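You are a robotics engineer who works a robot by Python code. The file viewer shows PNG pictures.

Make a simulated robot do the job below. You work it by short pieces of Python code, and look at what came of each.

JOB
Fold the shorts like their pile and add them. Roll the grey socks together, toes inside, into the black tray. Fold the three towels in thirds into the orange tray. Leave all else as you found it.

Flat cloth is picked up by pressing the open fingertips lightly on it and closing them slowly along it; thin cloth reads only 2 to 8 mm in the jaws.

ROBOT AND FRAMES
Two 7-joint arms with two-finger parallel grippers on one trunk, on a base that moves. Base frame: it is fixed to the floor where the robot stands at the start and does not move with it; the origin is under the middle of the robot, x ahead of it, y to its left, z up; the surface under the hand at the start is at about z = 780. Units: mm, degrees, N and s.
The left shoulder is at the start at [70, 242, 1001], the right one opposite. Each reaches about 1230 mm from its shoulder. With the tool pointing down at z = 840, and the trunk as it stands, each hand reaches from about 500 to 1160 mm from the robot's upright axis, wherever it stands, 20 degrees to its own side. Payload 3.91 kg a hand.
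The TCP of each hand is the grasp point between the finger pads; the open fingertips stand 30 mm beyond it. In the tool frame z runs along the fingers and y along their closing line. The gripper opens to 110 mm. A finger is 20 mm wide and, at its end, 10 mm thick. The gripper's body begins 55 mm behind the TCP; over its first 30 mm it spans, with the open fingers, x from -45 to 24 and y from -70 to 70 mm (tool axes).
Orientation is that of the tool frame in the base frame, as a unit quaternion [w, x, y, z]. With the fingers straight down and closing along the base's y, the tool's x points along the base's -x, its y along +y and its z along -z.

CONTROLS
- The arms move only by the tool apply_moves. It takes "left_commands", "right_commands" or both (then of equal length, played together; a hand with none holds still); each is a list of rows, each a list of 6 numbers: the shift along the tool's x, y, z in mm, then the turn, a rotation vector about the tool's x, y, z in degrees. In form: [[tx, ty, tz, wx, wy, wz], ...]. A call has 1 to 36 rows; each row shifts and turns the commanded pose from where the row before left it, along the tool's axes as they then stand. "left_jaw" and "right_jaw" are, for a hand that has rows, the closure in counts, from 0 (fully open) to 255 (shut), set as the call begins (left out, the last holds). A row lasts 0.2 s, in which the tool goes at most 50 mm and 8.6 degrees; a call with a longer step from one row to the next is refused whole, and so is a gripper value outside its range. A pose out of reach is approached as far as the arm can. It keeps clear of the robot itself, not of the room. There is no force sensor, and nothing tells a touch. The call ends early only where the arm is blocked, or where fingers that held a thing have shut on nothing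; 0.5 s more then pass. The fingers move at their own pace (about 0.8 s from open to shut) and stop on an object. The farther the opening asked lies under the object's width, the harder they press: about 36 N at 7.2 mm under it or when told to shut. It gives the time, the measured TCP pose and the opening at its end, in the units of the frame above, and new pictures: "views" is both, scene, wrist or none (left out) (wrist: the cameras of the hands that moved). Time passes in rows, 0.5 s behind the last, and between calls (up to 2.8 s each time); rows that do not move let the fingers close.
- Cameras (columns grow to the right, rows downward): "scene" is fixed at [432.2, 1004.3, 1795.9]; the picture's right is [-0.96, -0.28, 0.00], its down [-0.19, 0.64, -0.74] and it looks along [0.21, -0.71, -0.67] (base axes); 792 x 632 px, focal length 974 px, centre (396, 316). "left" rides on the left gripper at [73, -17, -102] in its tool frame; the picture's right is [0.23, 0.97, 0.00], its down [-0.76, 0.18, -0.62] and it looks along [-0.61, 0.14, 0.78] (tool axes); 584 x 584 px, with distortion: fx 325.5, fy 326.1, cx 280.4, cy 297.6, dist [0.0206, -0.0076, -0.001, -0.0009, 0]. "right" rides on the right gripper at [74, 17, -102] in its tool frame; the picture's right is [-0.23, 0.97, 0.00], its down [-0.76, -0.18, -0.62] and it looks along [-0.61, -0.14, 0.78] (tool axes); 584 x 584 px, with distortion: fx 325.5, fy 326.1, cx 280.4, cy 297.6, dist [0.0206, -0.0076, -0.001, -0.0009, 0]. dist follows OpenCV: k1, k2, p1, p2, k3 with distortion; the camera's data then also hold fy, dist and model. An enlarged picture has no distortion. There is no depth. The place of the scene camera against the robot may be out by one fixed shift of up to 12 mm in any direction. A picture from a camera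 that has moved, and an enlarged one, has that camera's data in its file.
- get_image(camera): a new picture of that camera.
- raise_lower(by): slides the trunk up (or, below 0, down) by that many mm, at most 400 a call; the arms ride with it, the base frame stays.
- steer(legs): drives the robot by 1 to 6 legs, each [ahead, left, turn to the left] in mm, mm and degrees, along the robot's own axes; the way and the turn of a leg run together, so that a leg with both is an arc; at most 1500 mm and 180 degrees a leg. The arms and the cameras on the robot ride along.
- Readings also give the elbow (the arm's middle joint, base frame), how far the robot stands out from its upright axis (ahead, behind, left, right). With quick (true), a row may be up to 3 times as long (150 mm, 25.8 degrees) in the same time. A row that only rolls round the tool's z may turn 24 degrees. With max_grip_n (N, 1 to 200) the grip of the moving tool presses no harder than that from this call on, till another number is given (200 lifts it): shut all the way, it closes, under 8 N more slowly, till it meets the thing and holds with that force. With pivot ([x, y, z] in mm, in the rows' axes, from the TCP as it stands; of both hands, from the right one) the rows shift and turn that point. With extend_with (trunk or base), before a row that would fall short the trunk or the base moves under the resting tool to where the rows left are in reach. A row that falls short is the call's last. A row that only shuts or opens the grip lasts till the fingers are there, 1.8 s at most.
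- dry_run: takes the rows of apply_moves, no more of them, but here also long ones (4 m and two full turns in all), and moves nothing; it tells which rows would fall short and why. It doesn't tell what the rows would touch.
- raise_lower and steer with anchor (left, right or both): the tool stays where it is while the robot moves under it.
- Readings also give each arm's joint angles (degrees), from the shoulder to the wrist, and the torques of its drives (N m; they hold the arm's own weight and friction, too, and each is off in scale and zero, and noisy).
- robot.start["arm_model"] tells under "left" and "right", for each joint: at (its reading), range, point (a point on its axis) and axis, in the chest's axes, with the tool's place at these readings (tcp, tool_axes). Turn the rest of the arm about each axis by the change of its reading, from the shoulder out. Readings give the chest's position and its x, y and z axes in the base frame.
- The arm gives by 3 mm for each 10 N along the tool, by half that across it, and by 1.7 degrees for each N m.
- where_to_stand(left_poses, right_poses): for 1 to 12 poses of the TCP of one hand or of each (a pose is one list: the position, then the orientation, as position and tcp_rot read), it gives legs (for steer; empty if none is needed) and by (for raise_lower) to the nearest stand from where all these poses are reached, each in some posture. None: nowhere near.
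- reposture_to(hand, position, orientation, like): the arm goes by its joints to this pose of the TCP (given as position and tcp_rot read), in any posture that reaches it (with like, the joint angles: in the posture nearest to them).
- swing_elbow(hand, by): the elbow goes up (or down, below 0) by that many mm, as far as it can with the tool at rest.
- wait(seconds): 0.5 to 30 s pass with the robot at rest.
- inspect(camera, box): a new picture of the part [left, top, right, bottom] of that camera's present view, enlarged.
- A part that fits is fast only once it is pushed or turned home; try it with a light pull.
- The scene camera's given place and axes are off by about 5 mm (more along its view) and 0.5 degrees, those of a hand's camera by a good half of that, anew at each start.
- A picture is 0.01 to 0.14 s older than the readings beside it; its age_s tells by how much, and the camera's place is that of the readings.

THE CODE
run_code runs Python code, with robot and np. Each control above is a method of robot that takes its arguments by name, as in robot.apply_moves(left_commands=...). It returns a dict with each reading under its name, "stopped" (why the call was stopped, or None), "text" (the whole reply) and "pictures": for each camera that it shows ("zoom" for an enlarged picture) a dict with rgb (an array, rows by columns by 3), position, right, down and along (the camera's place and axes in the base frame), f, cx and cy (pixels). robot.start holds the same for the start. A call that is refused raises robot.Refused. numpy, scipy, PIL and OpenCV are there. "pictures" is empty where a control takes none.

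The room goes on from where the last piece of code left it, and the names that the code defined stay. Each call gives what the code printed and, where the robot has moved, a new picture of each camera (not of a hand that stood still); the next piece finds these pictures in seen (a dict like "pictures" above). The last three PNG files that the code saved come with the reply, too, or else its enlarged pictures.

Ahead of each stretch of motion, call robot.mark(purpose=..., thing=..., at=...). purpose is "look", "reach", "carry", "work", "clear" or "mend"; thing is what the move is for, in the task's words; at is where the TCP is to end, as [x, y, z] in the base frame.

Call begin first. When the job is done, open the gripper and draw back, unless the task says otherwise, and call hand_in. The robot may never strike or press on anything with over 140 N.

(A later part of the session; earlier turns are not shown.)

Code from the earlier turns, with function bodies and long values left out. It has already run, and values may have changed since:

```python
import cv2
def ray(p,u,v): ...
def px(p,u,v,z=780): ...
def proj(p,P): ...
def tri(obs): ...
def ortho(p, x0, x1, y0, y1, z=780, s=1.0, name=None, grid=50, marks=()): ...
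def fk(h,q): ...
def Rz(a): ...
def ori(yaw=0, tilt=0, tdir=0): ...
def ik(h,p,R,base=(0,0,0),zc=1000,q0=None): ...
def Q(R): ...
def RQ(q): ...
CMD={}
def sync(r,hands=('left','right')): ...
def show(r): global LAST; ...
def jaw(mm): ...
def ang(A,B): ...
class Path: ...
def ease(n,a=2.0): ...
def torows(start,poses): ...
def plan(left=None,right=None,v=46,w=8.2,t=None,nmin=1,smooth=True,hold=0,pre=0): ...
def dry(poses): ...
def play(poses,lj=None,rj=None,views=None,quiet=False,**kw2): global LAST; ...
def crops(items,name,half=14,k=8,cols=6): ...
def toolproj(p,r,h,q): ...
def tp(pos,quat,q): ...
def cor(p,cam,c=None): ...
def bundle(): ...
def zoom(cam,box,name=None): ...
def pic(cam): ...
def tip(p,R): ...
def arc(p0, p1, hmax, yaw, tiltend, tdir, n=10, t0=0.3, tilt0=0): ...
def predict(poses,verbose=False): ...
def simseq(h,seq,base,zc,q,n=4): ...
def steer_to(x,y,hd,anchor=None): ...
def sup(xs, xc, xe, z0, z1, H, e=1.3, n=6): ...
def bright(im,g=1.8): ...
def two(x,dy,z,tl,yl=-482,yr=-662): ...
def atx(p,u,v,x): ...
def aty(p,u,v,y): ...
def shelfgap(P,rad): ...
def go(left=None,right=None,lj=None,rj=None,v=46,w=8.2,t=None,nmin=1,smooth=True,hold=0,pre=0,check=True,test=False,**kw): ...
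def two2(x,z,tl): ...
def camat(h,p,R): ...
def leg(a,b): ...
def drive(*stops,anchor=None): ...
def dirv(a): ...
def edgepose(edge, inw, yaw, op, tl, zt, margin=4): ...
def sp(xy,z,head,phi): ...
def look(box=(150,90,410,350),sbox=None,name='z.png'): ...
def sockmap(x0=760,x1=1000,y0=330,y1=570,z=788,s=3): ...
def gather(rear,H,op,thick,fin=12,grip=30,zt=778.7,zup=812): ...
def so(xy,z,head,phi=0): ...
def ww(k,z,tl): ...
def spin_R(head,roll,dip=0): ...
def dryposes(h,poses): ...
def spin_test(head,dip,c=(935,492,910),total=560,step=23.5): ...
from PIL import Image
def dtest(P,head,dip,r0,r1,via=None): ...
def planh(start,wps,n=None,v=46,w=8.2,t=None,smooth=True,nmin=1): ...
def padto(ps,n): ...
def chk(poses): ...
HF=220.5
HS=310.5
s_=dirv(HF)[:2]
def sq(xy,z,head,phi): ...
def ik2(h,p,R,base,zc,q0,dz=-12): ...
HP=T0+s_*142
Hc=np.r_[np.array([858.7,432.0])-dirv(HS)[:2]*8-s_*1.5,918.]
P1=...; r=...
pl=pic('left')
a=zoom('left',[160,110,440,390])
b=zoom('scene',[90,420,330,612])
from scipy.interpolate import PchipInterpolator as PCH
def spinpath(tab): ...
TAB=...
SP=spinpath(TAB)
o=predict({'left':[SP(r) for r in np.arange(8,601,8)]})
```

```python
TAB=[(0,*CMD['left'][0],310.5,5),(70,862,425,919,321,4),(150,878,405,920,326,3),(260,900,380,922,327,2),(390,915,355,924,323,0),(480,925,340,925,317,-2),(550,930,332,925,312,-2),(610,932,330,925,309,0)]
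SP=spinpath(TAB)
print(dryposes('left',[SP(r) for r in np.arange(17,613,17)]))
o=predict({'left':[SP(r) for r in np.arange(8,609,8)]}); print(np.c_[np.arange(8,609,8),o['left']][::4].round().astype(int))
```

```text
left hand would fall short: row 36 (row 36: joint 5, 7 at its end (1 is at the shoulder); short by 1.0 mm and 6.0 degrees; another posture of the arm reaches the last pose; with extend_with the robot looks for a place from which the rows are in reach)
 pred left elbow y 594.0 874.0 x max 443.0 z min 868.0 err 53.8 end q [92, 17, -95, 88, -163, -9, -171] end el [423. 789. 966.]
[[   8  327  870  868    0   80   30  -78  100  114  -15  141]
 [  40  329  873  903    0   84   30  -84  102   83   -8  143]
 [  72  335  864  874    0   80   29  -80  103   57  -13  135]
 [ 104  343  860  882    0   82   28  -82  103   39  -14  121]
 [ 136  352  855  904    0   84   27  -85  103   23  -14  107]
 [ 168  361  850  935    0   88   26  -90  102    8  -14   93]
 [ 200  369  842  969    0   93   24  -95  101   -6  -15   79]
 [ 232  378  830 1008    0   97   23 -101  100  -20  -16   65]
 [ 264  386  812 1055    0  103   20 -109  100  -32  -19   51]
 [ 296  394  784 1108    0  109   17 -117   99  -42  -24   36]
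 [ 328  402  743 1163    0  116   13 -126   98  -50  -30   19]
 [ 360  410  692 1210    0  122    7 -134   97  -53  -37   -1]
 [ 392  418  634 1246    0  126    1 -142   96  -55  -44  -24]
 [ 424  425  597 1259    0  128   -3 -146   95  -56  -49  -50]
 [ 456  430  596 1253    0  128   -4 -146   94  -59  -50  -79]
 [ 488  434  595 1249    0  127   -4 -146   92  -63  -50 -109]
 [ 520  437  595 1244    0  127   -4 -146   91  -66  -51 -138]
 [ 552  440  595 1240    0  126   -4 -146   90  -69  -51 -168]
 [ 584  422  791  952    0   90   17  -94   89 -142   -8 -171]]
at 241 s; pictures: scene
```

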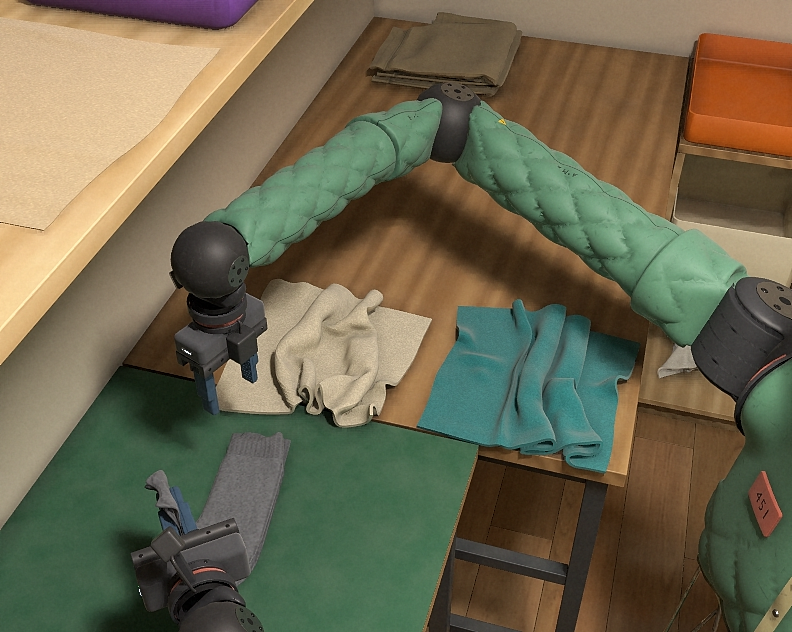

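```python
ROLL=0
def spin(r1,step=7.8):
    global ROLL
    n=int(np.ceil(abs(r1-ROLL)/step))+2
    while True:
        ps=[SP(ROLL+(r1-ROLL)*u) for u in ease(n)]
        rows=np.array(torows(CMD['left'],ps))
        if np.linalg.norm(rows[:,3:],axis=1).max()<8.4: break
        n+=1
    tx=dry({'left':ps}); print(n,tx)
    if 'every row' not in tx: return
    robot.mark(purpose='work',thing='grey socks',at=ps[-1][0].round().tolist())
    r=play({'left':ps}); ROLL=r1; return r
def see(lb=(150,110,450,410),sb=(90,400,330,592),right=True):
    a=zoom('left',list(lb)); b=zoom('scene',list(sb)); Image.fromarray(np.hstack([bright(a['rgb'],1.1),cv2.resize(bright(b['rgb'],1.5),(732,584))])).save('z.png')
    if right: Image.fromarray(bright(pic('right')['rgb'],1.3)).save('r.png')
spin(185); see()
```

```text
26 every row is in reach
t 246.5 stopped: None base [62.8, 182.0, 28.6] chest z 955.1
  left [885.4, 397.7, 919.9] cmd [885.4 396.7 920.6] gap 4.1 q [91, 26, -93, 102, 0, -14, 86] el [356.0, 846.0, 960.0]
  right [884.3, 226.5, 915.3] cmd [885. 225. 915.] gap 60.3 q [110, 59, -99, 106, 102, -95, -85] el [710.0, -247.0, 1059.0]
at 247 s; pictures: scene, left, z.png, r.png
```

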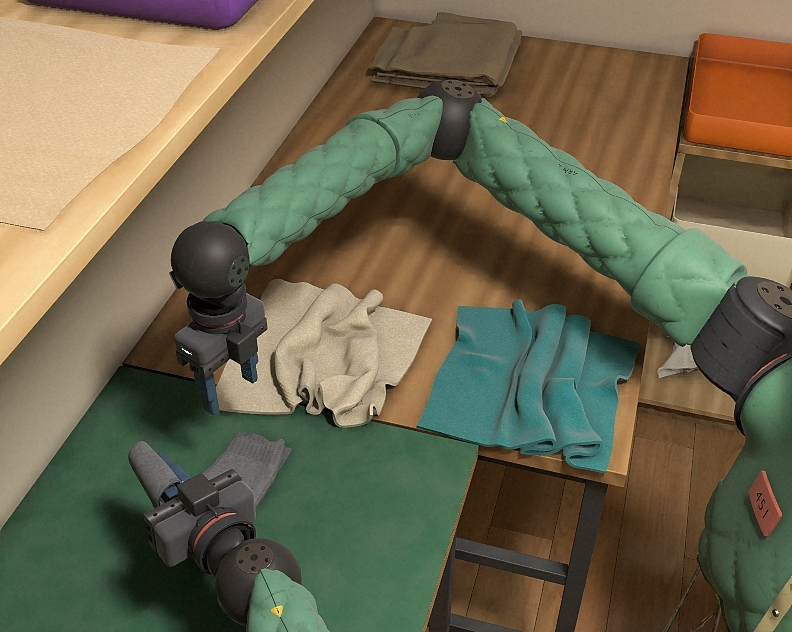

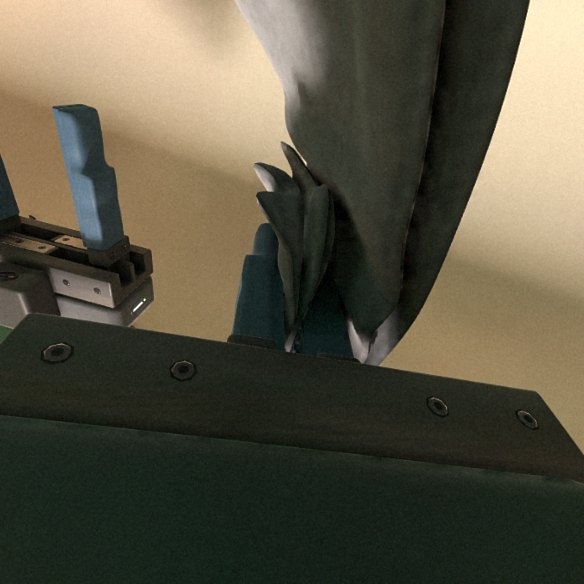

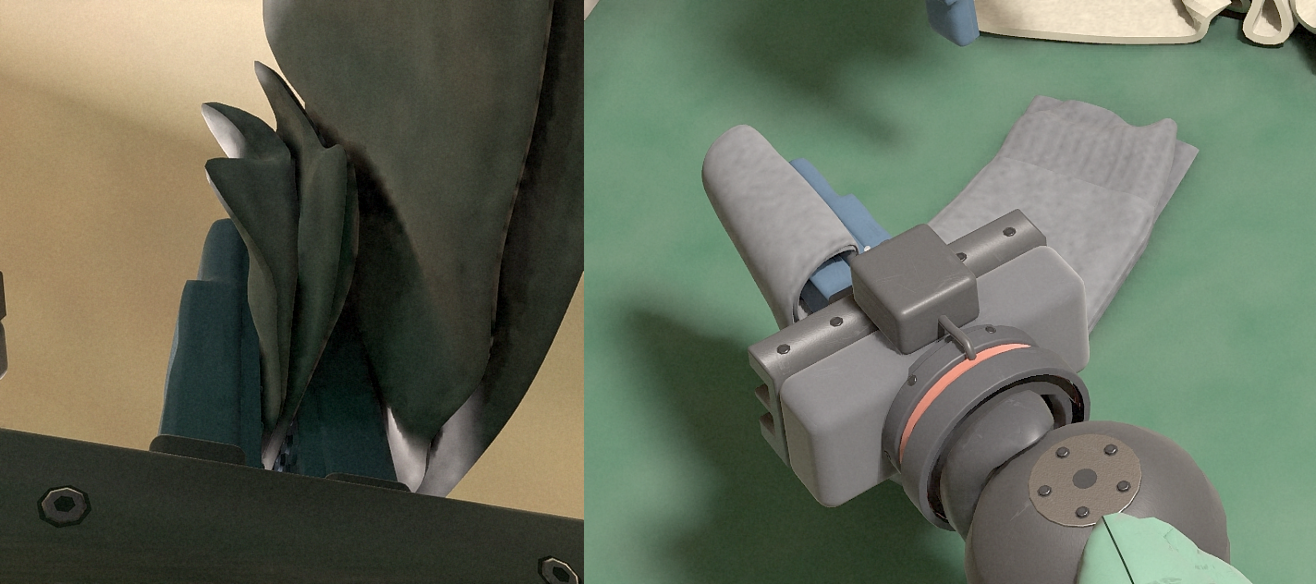

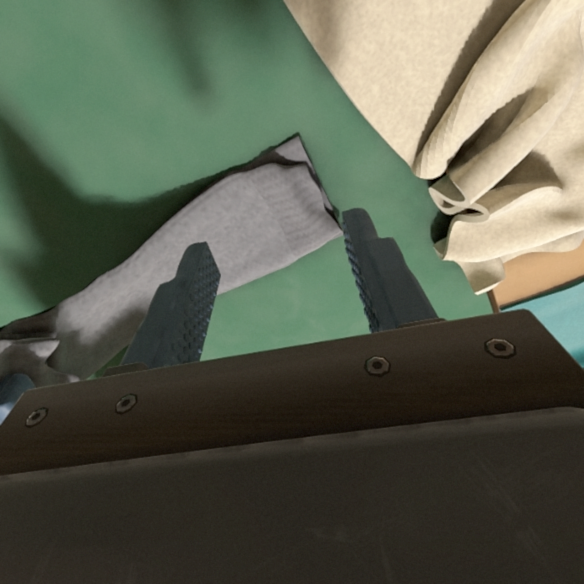

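```python
spin(385); see()
```

```text
28 every row is in reach
t 253.0 stopped: None base [62.8, 182.0, 28.6] chest z 954.3
  left [914.0, 356.7, 923.8] cmd [914.4 355.9 923.9] gap 4.1 q [116, 12, -126, 97, -55, -31, -34] el [402.0, 734.0, 1173.0]
  right [884.0, 226.4, 915.5] cmd [885. 225. 915.] gap 60.3 q [110, 59, -99, 106, 102, -95, -85] el [710.0, -247.0, 1058.0]
at 253 s; pictures: scene, left, z.png, r.png
```

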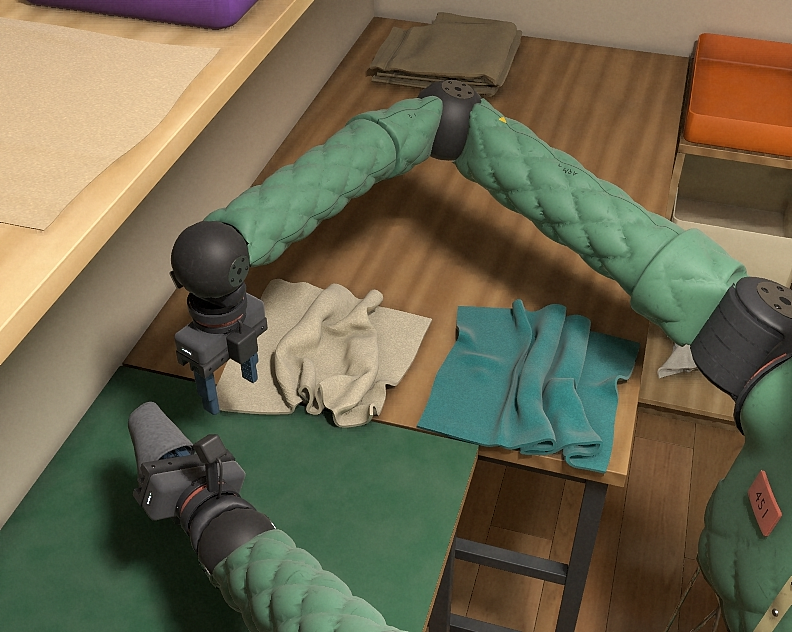

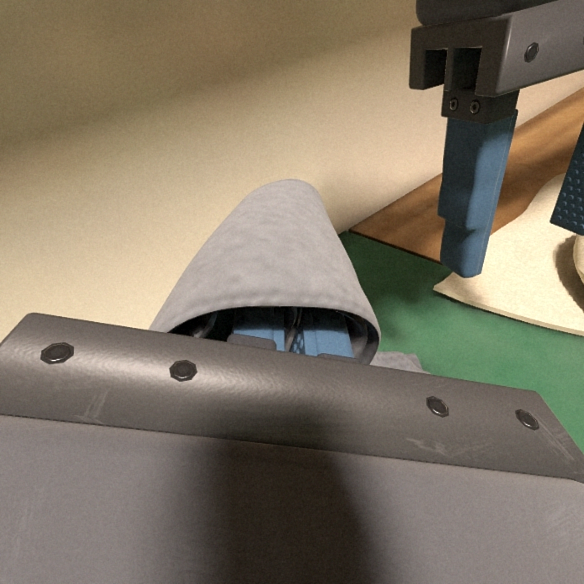

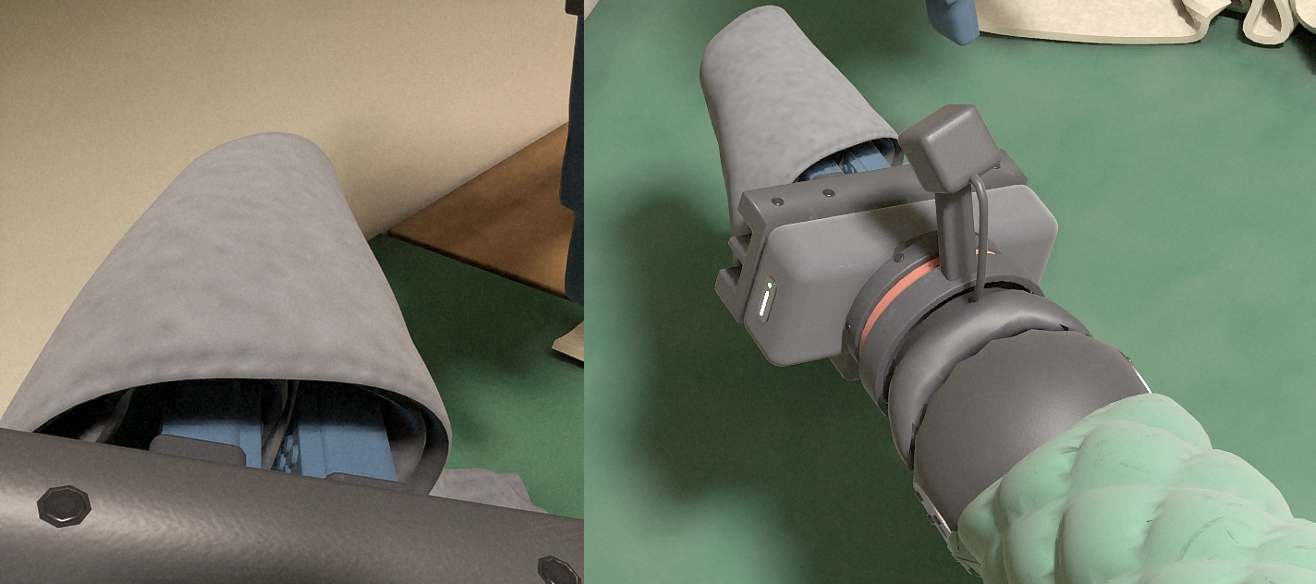

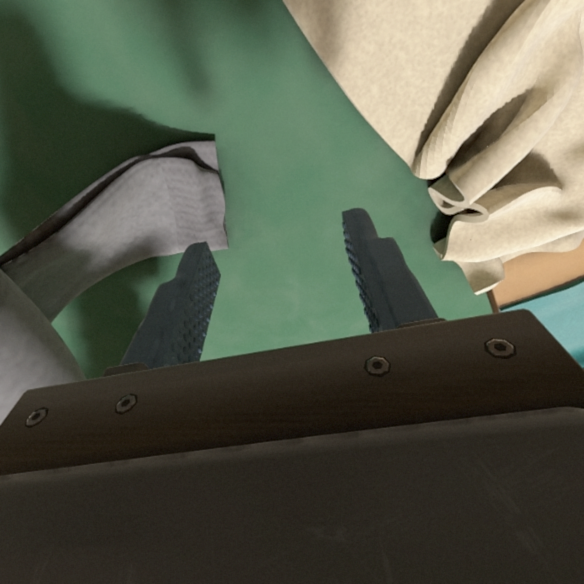

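```python
TAB=[(385,*CMD['left'][0],323.1,0),(440,920,348,928,320,-4),(500,925,342,930,315,-6),(550,928,338,930,309,-5),(610,930,336,928,305,-2)]
SP=spinpath(TAB)
print(dryposes('left',[SP(r) for r in np.arange(393,610,8)]))
spin(500); see()
```

```text
left hand would fall short: row 28 (row 28: joint 5, 7 at its end (1 is at the shoulder); short by 1.0 mm and 3.0 degrees; another posture of the arm reaches the last pose; with extend_with the robot looks for a place from which the rows are in reach)
17 every row is in reach
t 257.0 stopped: None base [62.8, 182.0, 28.6] chest z 955.7
  left [924.4, 342.8, 930.7] cmd [925. 342. 930.] gap 4.1 q [113, 11, -125, 92, -75, -36, -132] el [417.0, 730.0, 1150.0]
  right [884.0, 226.4, 915.5] cmd [885. 225. 915.] gap 60.3 q [110, 59, -99, 106, 102, -95, -85] el [710.0, -247.0, 1059.1]
at 257 s; pictures: scene, left, z.png, r.png
```

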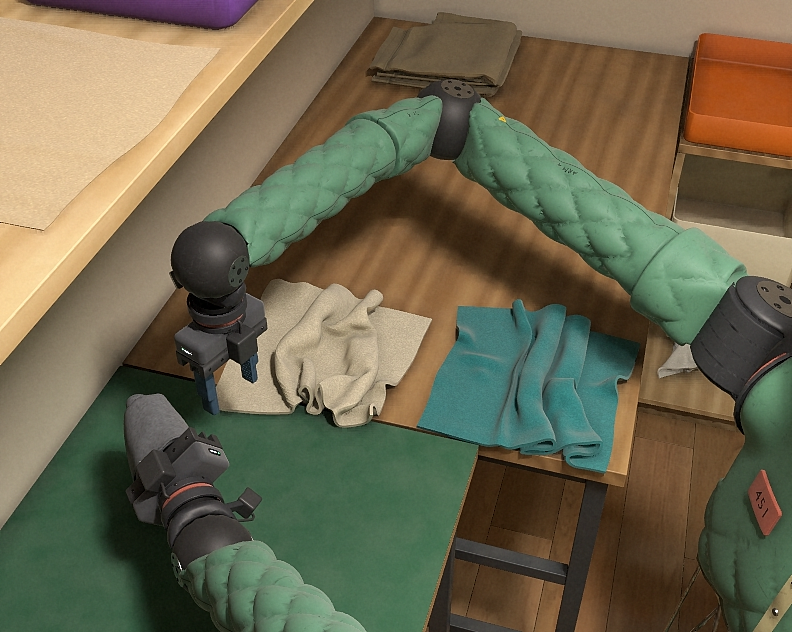

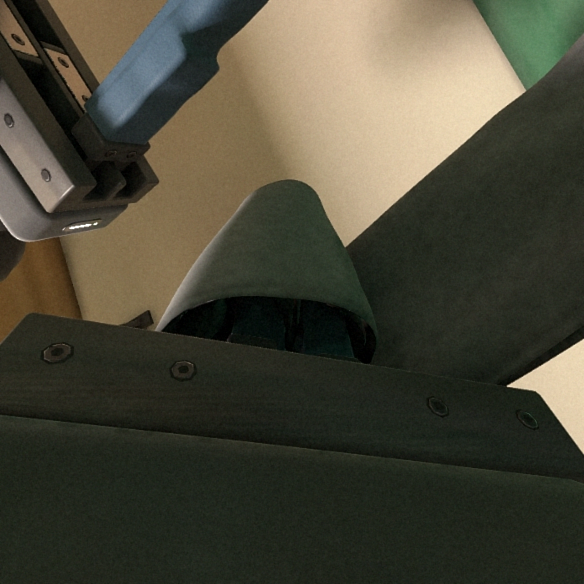

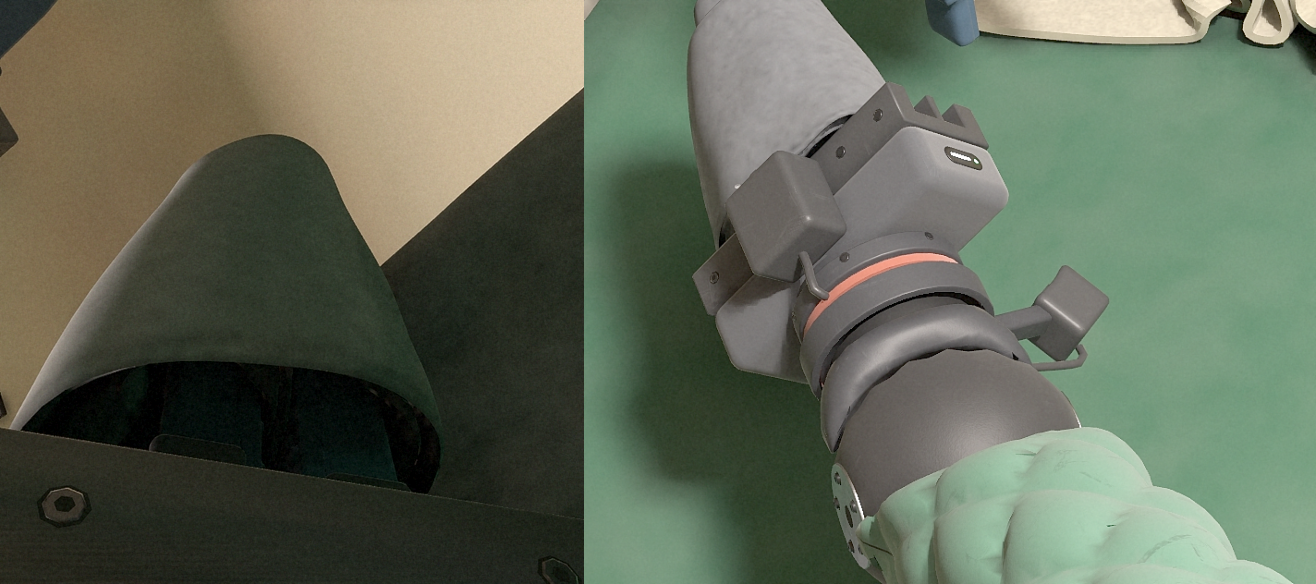

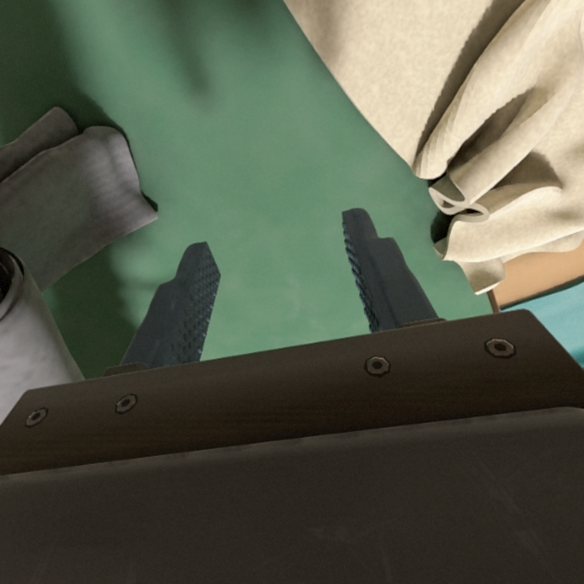

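```python
for hd,dp,P in [(272,-5,(830,400,945)),(280,-5,(830,400,945)),(272,-5,(800,420,945))]:
    P=np.array(P,float); P0=CMD['left'][0]
    TAB=[(500,*P0,315,-6),(535,*(P0+(P-P0)*.2),315+(hd-315)*.28,-6),(570,*(P0+(P-P0)*.62),315+(hd-315)*.68,-6),(600,*P,hd,dp),(630,*P,hd,dp)]
    SP=spinpath(TAB)
    print(hd,P,dryposes('left',[SP(r) for r in np.arange(505,631,5)]))
    o=predict({'left':[SP(r) for r in np.arange(505,601,5)]})
    G=P+42*spin_R(hd,0,dp)[:,2]
    for tl_ in (45,55,65):
        Rg=ori(hd-180,tl_,hd-90)
        W=[(np.array([930,250,1010.]),ori(130,tl_*.4,hd-90)),(G-70*Rg[:,2],Rg),(G,Rg)]
        pp=planh(CMD['right'],W)
        print('  tilt',tl_,len(pp),dryposes('right',pp[:36])[:150]); predict({'right':pp})
```

```text
272 [830. 400. 945.] left hand would fall short: row 23, 24, 25, 26 (row 23: joint 5, 7 at its end (1 is at the shoulder); short by 1.0 mm and 5.0 degrees; another posture of the arm reaches the last pose; with extend_with the robot looks for a place from which the rows are in reach)
 pred left elbow y 719.0 809.0 x max 425.0 z min 1052.0 err 0.0 end q [103, 20, -112, 84, -150, -60, -171] end el [ 391.  809. 1052.]
  tilt 45 14 every row is in reach
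 pred right elbow y -239.0 -64.0 x max 762.0 z min 1051.0 err 0.0 end q [110, 42, -106, 86, 148, -104, -17] end el [ 762.  -94. 1083.]
  tilt 55 15 every row is in reach
 pred right elbow y -239.0 -40.0 x max 754.0 z min 1051.0 err 0.0 end q [116, 39, -120, 83, 162, -105, -23] end el [ 753.  -74. 1125.]
  tilt 65 15 right hand would fall short: row 11, 12 (row 11: joint 5, 6 at its end (1 is at the shoulder); short by 10.0 mm and 4.0 degrees; another posture of th
 pred right elbow y -239.0 -26.0 x max 775.0 z min 1040.0 err 24.0 end q [103, 41, -103, 81, 163, -112, -13] end el [ 774.  -80. 1040.]
280 [830. 400. 945.] left hand would fall short: row 23, 24, 25, 26 (row 23: joint 5, 7 at its end (1 is at the shoulder); short by 1.0 mm and 6.0 degrees; another posture of the arm reaches the last pose; with extend_with the robot looks for a place from which the rows are in reach)
 pred left elbow y 722.0 832.0 x max 425.0 z min 1027.0 err 0.0 end q [100, 23, -107, 89, -152, -49, -171] end el [ 372.  832. 1027.]
  tilt 45 13 every row is in reach
 pred right elbow y -239.0 -34.0 x max 753.0 z min 1052.0 err 0.0 end q [116, 38, -116, 84, 150, -107, -28] end el [ 753.  -67. 1127.]
  tilt 55 14 every row is in reach
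 pred right elbow y -239.0 4.0 x max 745.0 z min 1051.0 err 11.8 end q [120, 34, -128, 81, 163, -110, -34] end el [ 744.  -38. 1159.]
  tilt 65 15 right hand would fall short: row 10, 11, 12 (row 10: joint 5, 6 at its end (1 is at the shoulder); short by 4.0 mm and 1.0 degrees; another posture of
 pred right elbow y -239.0 5.0 x max 769.0 z min 1051.0 err 47.2 end q [109, 38, -112, 80, 163, -114, -23] end el [ 769.  -60. 1078.]
272 [800. 420. 945.] left hand would fall short: row 23, 24, 25, 26 (row 23: joint 5, 7 at its end (1 is at the shoulder); short by 1.0 mm and 5.0 degrees; another posture of the arm reaches the last pose; with extend_with the robot looks for a place from which the rows are in reach)
 pred left elbow y 724.0 834.0 x max 425.0 z min 1051.0 err 0.0 end q [103, 24, -111, 88, -151, -59, -171] end el [ 363.  834. 1051.]
  tilt 45 14 every row is in reach
 pred right elbow y -239.0 -60.0 x max 762.0 z min 1051.0 err 0.0 end q [110, 41, -106, 89, 149, -102, -14] end el [ 762.  -87. 1087.]
  tilt 55 15 every row is in reach
 pred right elbow y -239.0 -44.0 x max 762.0 z min 1051.0 err 0.0 end q [112, 39, -112, 86, 159, -103, -17] end el [ 761.  -75. 1099.]
  tilt 65 15 right hand would fall short: row 12 (row 12: joint 5, 6 at its end (1 is at the shoulder); short by 6.0 mm and 3.0 degrees; another posture of the arm
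 pred right elbow y -239.0 -30.0 x max 778.0 z min 1034.0 err 12.0 end q [102, 41, -101, 84, 163, -108, -10] end el [ 776.  -76. 1034.]
at 257 s; pictures: scene
```

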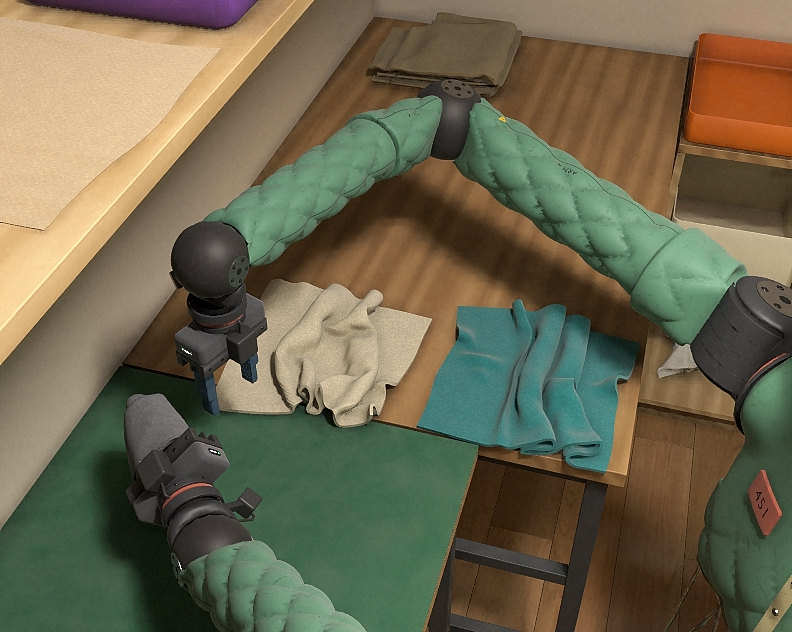

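```python
hd=270;dp=-5;P=np.array([810,410,945.]); P0=CMD['left'][0]
TAB=[(500,*P0,315,-6),(535,*(P0+(P-P0)*.2),315+(hd-315)*.26,-6),(570,*(P0+(P-P0)*.62),315+(hd-315)*.66,-6),(604,*P,hd,dp)]
SP=spinpath(TAB)
L1=[SP(500+104*u) for u in ease(18)]
G=P+42*spin_R(hd,0,dp)[:,2]; Rg=ori(hd-180,52,hd-90)
R1=planh(CMD['right'],[(np.array([915,245,985.]),ori(128,22,hd-90)),(G-105*Rg[:,2]+[0,-25,0],Rg)])
R1=[CMD['right']]*6+R1; n=max(len(L1),len(R1))
P1={'left':padto(L1,n),'right':padto(R1,n)}
o=chk(P1)
def segd(a0,a1,b0,b1):
    u=np.linspace(0,1,15)[:,None]; A=a0+(a1-a0)*u; B=b0+(b1-b0)*u
    return np.linalg.norm(A[:,None]-B[None],axis=2).min()
print([int(segd(pl_-50*Rl[:,2],pl_+80*Rl[:,2],pr_+30*Rr[:,2],pr_-100*Rr[:,2])) for (pl_,Rl),(pr_,Rr) in zip(P1['left'],P1['right'])])
```

```text
left 19 rows max 11.7 7.1
right 19 rows max 21.4 7.9
 pred left elbow y 723.0 829.0 x max 425.0 z min 1026.0 err 0.0 end q [100, 23, -107, 86, -156, -60, -171] end el [ 376.  829. 1026.]
 pred right elbow y -243.0 -66.0 x max 754.0 z min 1048.0 err 0.0 end q [115, 38, -114, 73, 158, -114, -21] end el [ 754.  -66. 1124.]
every row is in reach
[110, 108, 105, 100, 95, 90, 83, 73, 68, 67, 68, 71, 74, 75, 77, 78, 77, 75, 73]
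at 257 s; pictures: scene
```

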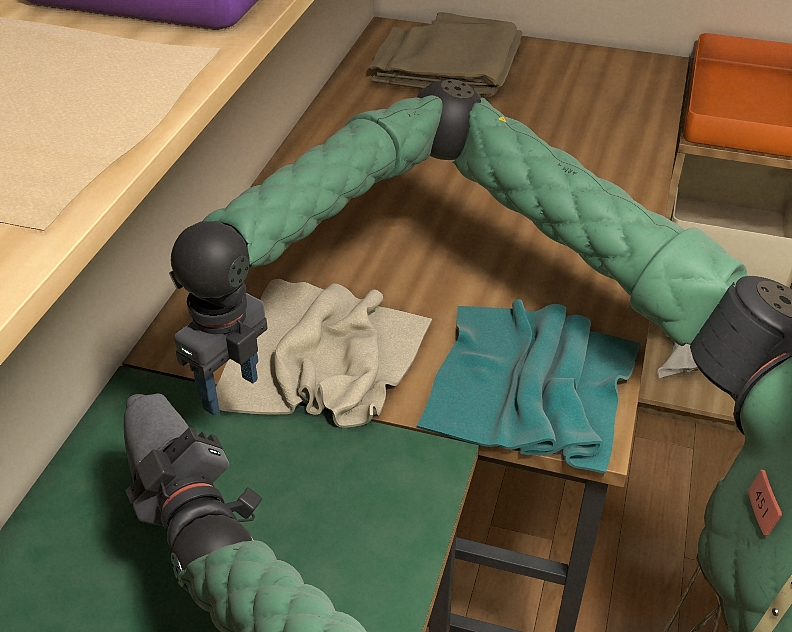

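```python
Rg=ori(hd-180,50,hd-90)
R1=planh(CMD['right'],[(np.array([900,205,975.]),ori(140,12,hd-90)),(np.array([905,255,1010.]),ori(115,32,hd-90)),(G-92*Rg[:,2]+[0,-25,0],Rg)],n=19)
P1={'left':padto(L1,19),'right':R1}
o=chk(P1)
print([int(segd(pl_-50*Rl[:,2],pl_+80*Rl[:,2],pr_+30*Rr[:,2],pr_-100*Rr[:,2])) for (pl_,Rl),(pr_,Rr) in zip(P1['left'],P1['right'])], max((p-190*R[:,2])[0] for p,R in R1))
robot.mark(purpose='work',thing='grey socks',at=P.round().tolist())
r=play(P1,rj=80); ROLL=604
see(sb=(110,400,350,592))
```

```text
left 19 rows max 11.7 7.1
right 19 rows max 17.4 5.1
 pred left elbow y 723.0 829.0 x max 425.0 z min 1026.0 err 0.0 end q [100, 23, -107, 86, -156, -60, -171] end el [ 376.  829. 1026.]
 pred right elbow y -244.0 -80.0 x max 760.0 z min 1049.0 err 0.0 end q [111, 40, -106, 76, 154, -113, -17] end el [ 760.  -80. 1098.]
every row is in reach
[111, 110, 108, 106, 103, 100, 95, 88, 80, 74, 69, 66, 64, 63, 63, 63, 63, 61, 60] 1026.0489485890566
t 261.2 stopped: None base [62.8, 182.0, 28.6] chest z 954.5
  left [810.2, 410.4, 945.3] cmd [810. 410. 945.] gap 4.1 q [102, 23, -109, 86, -155, -60, -173] el [369.0, 825.0, 1047.0]
  right [879.3, 343.8, 1008.5] cmd [ 880.5  343.2 1007.8] gap 80.3 q [112, 41, -105, 77, 153, -112, -16] el [753.0, -87.0, 1105.9]
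at 262 s; pictures: scene, right, left, z.png, r.png
```

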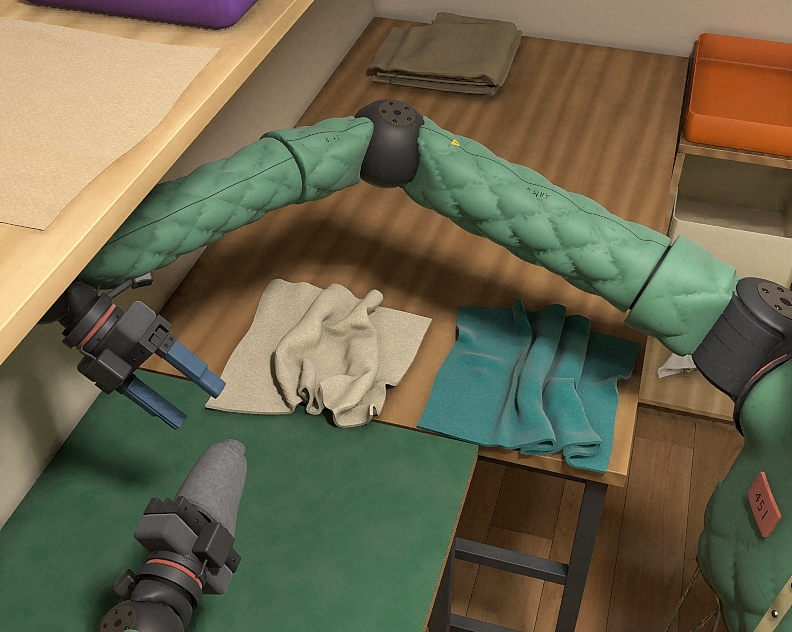

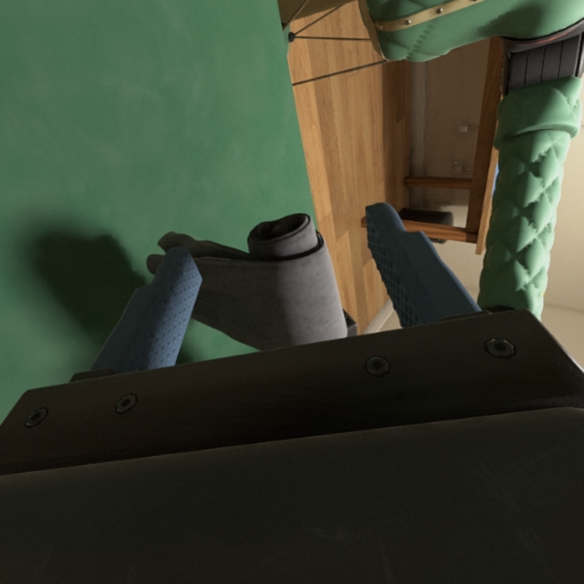

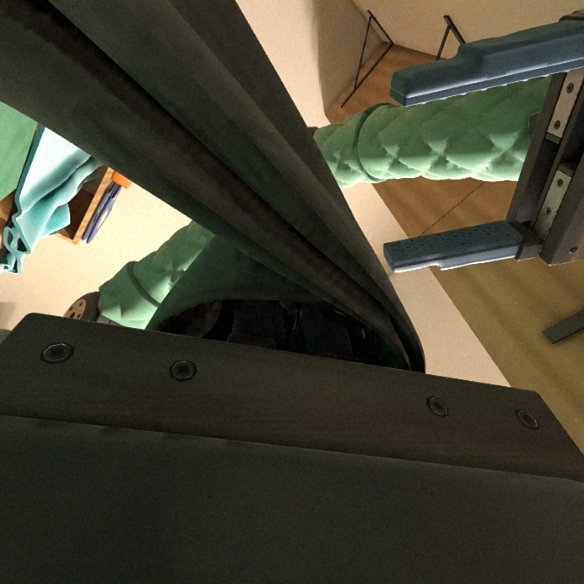

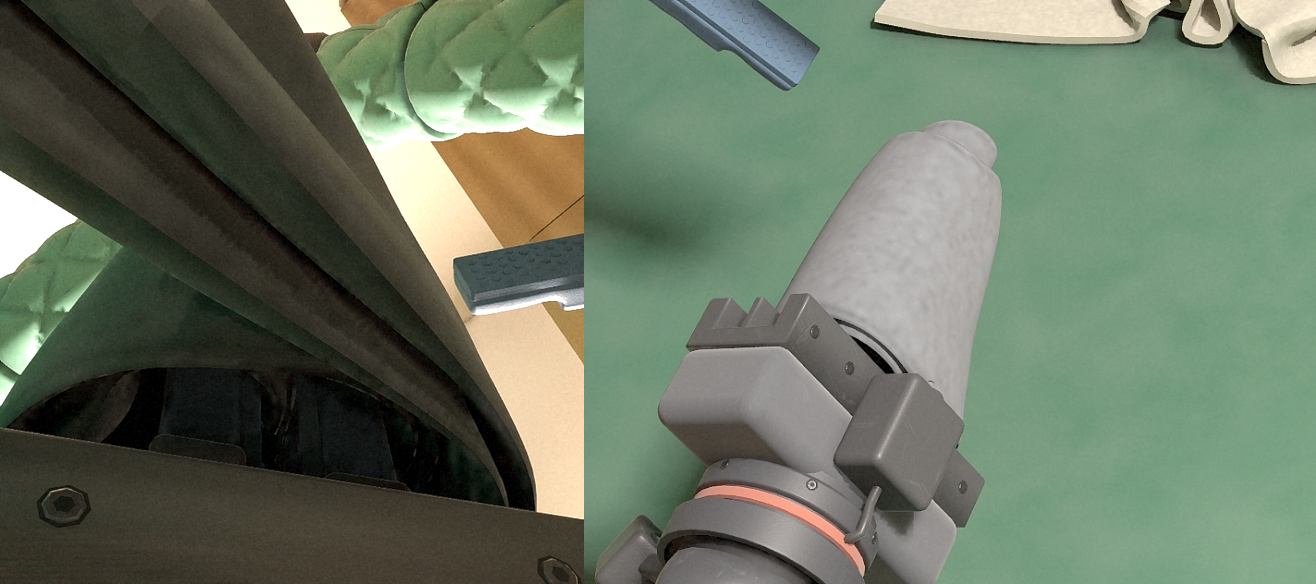

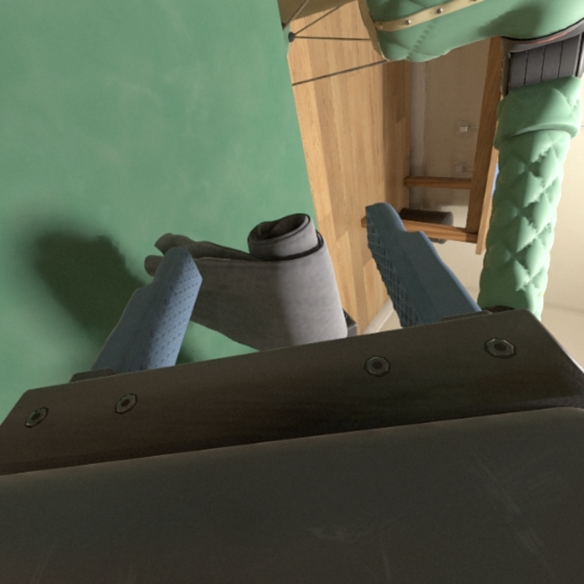

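```python
b=zoom('right',[120,160,400,440]); Image.fromarray(cv2.resize(bright(b['rgb'],1.5),None,fx=1.5,fy=1.5,interpolation=cv2.INTER_CUBIC)).save('z.png')
pr=pic('right'); ps=pic('scene')
# side map on plane x=X from right camera: right = -y, up = z
def sidemap(p,X,y0,y1,z0,z1,s=4,grid=25):
    H=int((z1-z0)*s);W=int((y1-y0)*s)
    ys=y1-(np.arange(W)+.5)/s; zs=z1-(np.arange(H)+.5)/s
    Y,Z=np.meshgrid(ys,zs); uv=proj(p,np.stack([np.full_like(Y,X),Y,Z],-1)).astype(np.float32)
    im=bright(cv2.remap(np.ascontiguousarray(p['rgb']),uv[...,0],uv[...,1],cv2.INTER_CUBIC),1.5).copy()
    for z in range(int(np.ceil(z0/grid))*grid,int(z1)+1,grid):
        r_=int((z1-z)*s); cv2.line(im,(0,r_),(W,r_),(200,200,200),1); cv2.putText(im,str(z),(2,r_+4),0,.42,(255,255,0),1,cv2.LINE_AA)
    for y in range(int(np.ceil(y0/grid))*grid,int(y1)+1,grid):
        c=int((y1-y)*s); cv2.line(im,(c,0),(c,H),(200,200,200),1); cv2.putText(im,str(y),(c-14,12),0,.42,(255,255,0),1,cv2.LINE_AA)
    return im
Image.fromarray(sidemap(pr,832,300,480,790,1000)).save('o1.png')
ortho(ps,740,880,300,480,z=965,s=4,grid=25,name='o2.png');
```

```text
at 266 s; pictures: z.png, o1.png, o2.png
```

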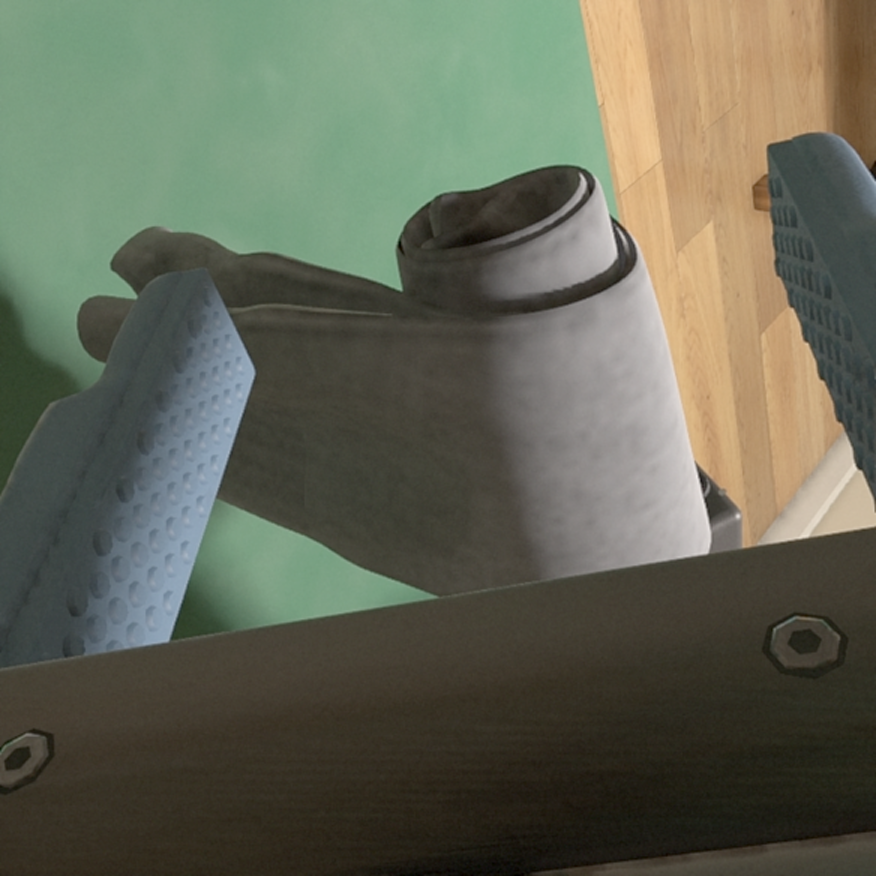

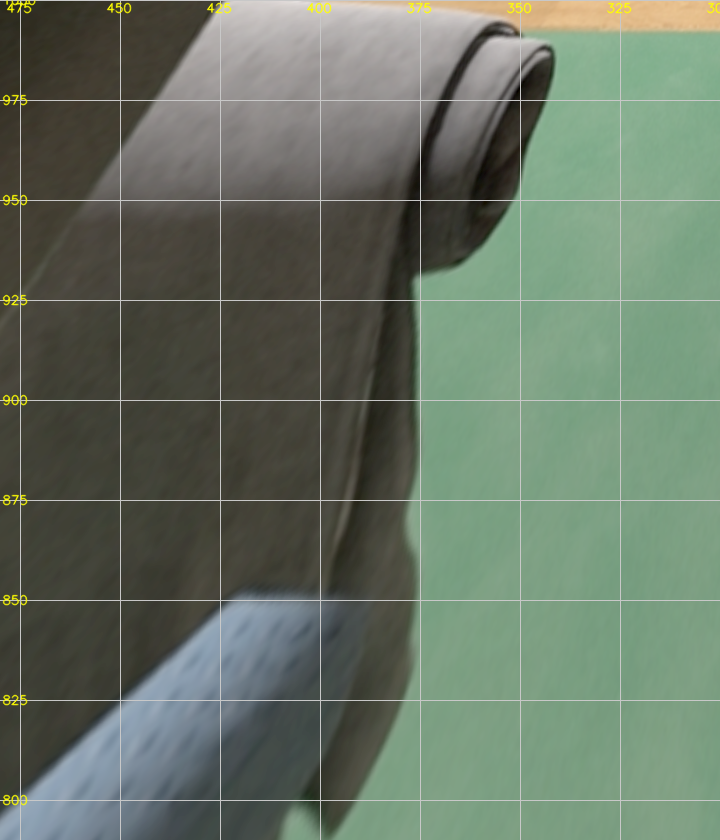

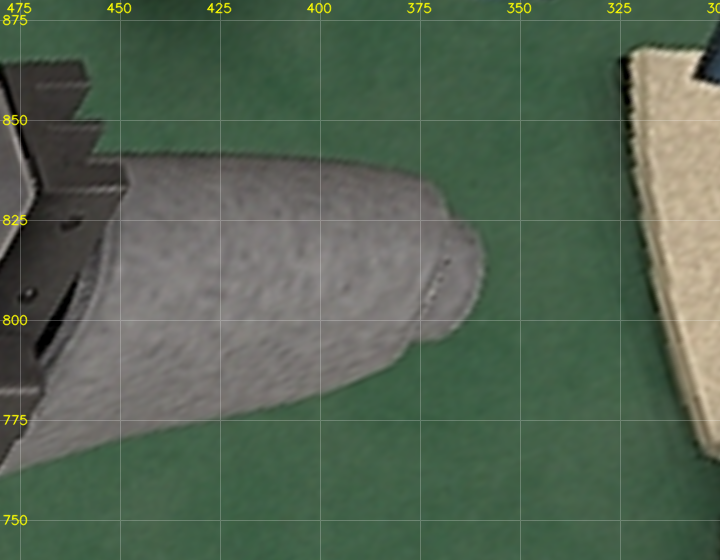

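```python
G=np.array([810.,399.,946.])
P1=plan(right=[(G-72*Rg[:,2]+[0,-10,0],Rg),(G-40*Rg[:,2],Rg),(G,Rg)],v=20)
o=chk(P1)
robot.mark(purpose='reach',thing='grey socks',at=G.round().tolist())
r=play(P1,quiet=True)
r=go(right=[CMD['right']],rj=48,nmin=2,check=False,max_grip_n=6)
b=zoom('right',[120,80,440,400]); a=zoom('scene',[110,390,330,566]); Image.fromarray(np.hstack([bright(b['rgb'],1.5),cv2.resize(bright(a['rgb'],1.5),(732,584))])).save('z.png')
Image.fromarray(bright(pic('left')['rgb'],1.8)).save('l.png')
```

```text
right 9 rows max 18.4 0.0
 pred right elbow y -75.0 -47.0 x max 768.0 z min 1077.0 err 0.0 end q [108, 39, -106, 85, 153, -102, -13] end el [ 768.  -65. 1077.]
every row is in reach
t 273.9 stopped: None base [62.8, 182.0, 28.6] chest z 956.0
  left [809.0, 410.6, 945.6] cmd [810. 410. 945.] gap 4.1 q [102, 23, -109, 87, -155, -60, -173] el [368.0, 826.0, 1048.0]
  right [809.8, 400.5, 945.5] cmd [810. 399. 946.] gap 51.1 q [108, 39, -105, 86, 152, -101, -13] el [762.0, -71.0, 1086.0]
at 274 s; pictures: scene, right, z.png, l.png
```

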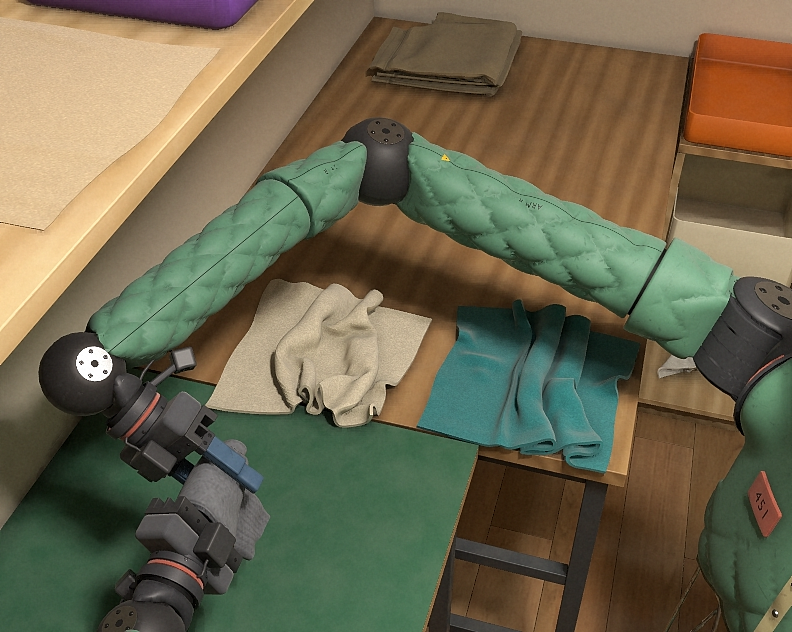

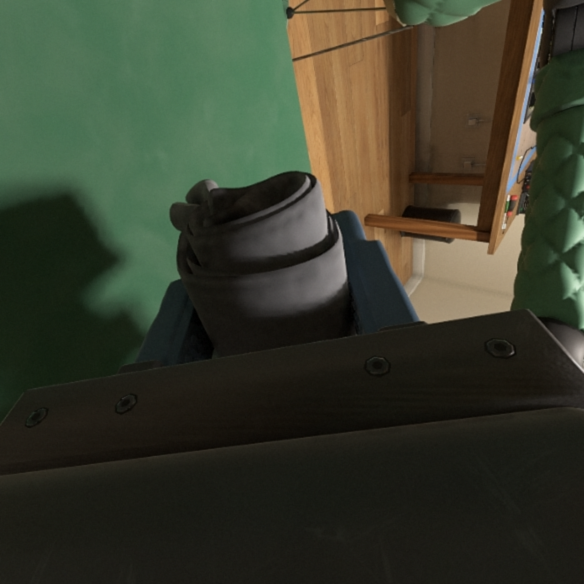

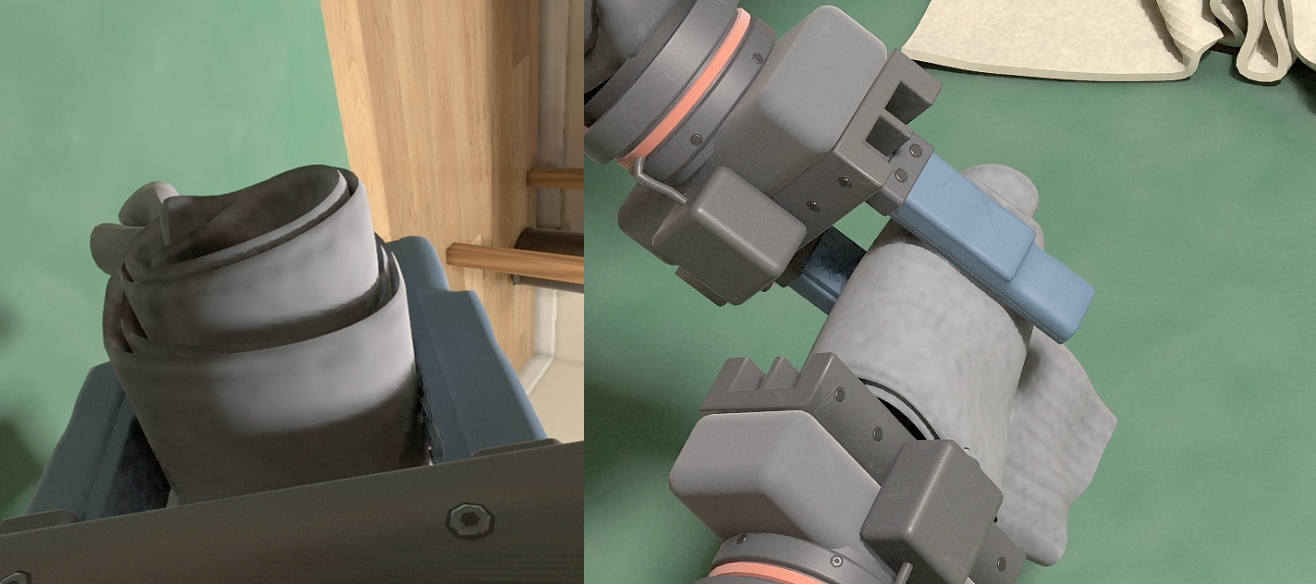

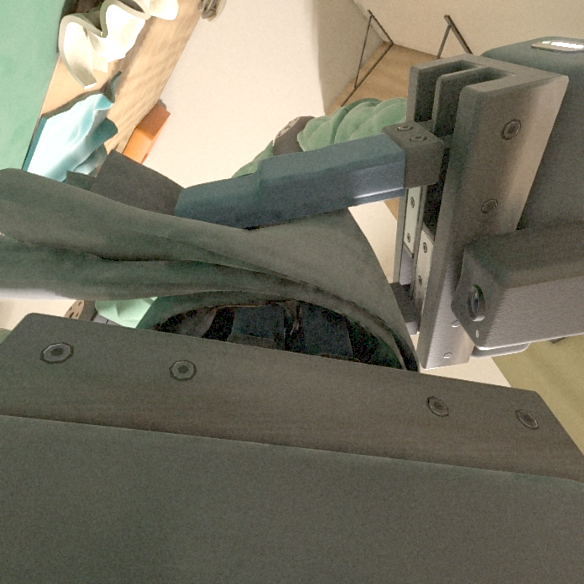

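```python
r=go(right=[CMD['right']],rj=42,nmin=3,check=False,max_grip_n=6)
zl=CMD['left'][1][:,2]; Pl=CMD['left'][0].copy(); RL=CMD['left'][1]
robot.mark(purpose='clear',thing='grey socks',at=(Pl-33*zl).round().tolist())
r=go(left=[(Pl-33*zl,RL)],lj=10,pre=2,v=8)
b=zoom('right',[120,80,440,400]); a=zoom('scene',[110,400,330,576]); Image.fromarray(np.hstack([bright(b['rgb'],1.5),cv2.resize(bright(a['rgb'],1.5),(732,584))])).save('z.png')
Image.fromarray(bright(pic('left')['rgb'],1.8)).save('l.png')
```

```text
t 275.1 stopped: None base [62.8, 182.0, 28.6] chest z 956.0
  left [809.0, 410.6, 945.6] cmd [810. 410. 945.] gap 4.1 q [102, 23, -109, 87, -155, -60, -173] el [368.0, 826.0, 1048.0]
  right [809.8, 400.5, 945.5] cmd [810. 399. 946.] gap 51.1 q [108, 39, -105, 86, 152, -101, -13] el [762.0, -71.0, 1086.0]
 pred left elbow y 829.0 839.0 x max 376.0 z min 1024.0 err 0.0 end q [100, 24, -107, 85, -157, -63, -170] end el [ 365.  839. 1024.]
t 278.0 stopped: None base [62.8, 182.0, 28.6] chest z 956.0
  left [808.9, 441.9, 943.5] cmd [810.  442.9 942.1] gap 9.2 q [101, 24, -109, 86, -156, -63, -172] el [357.0, 836.0, 1044.0]
  right [809.9, 400.1, 945.7] cmd [810. 399. 946.] gap 43.9 q [108, 39, -105, 86, 152, -101, -13] el [762.0, -72.0, 1086.0]
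at 279 s; pictures: scene, right, left, z.png, l.png
```

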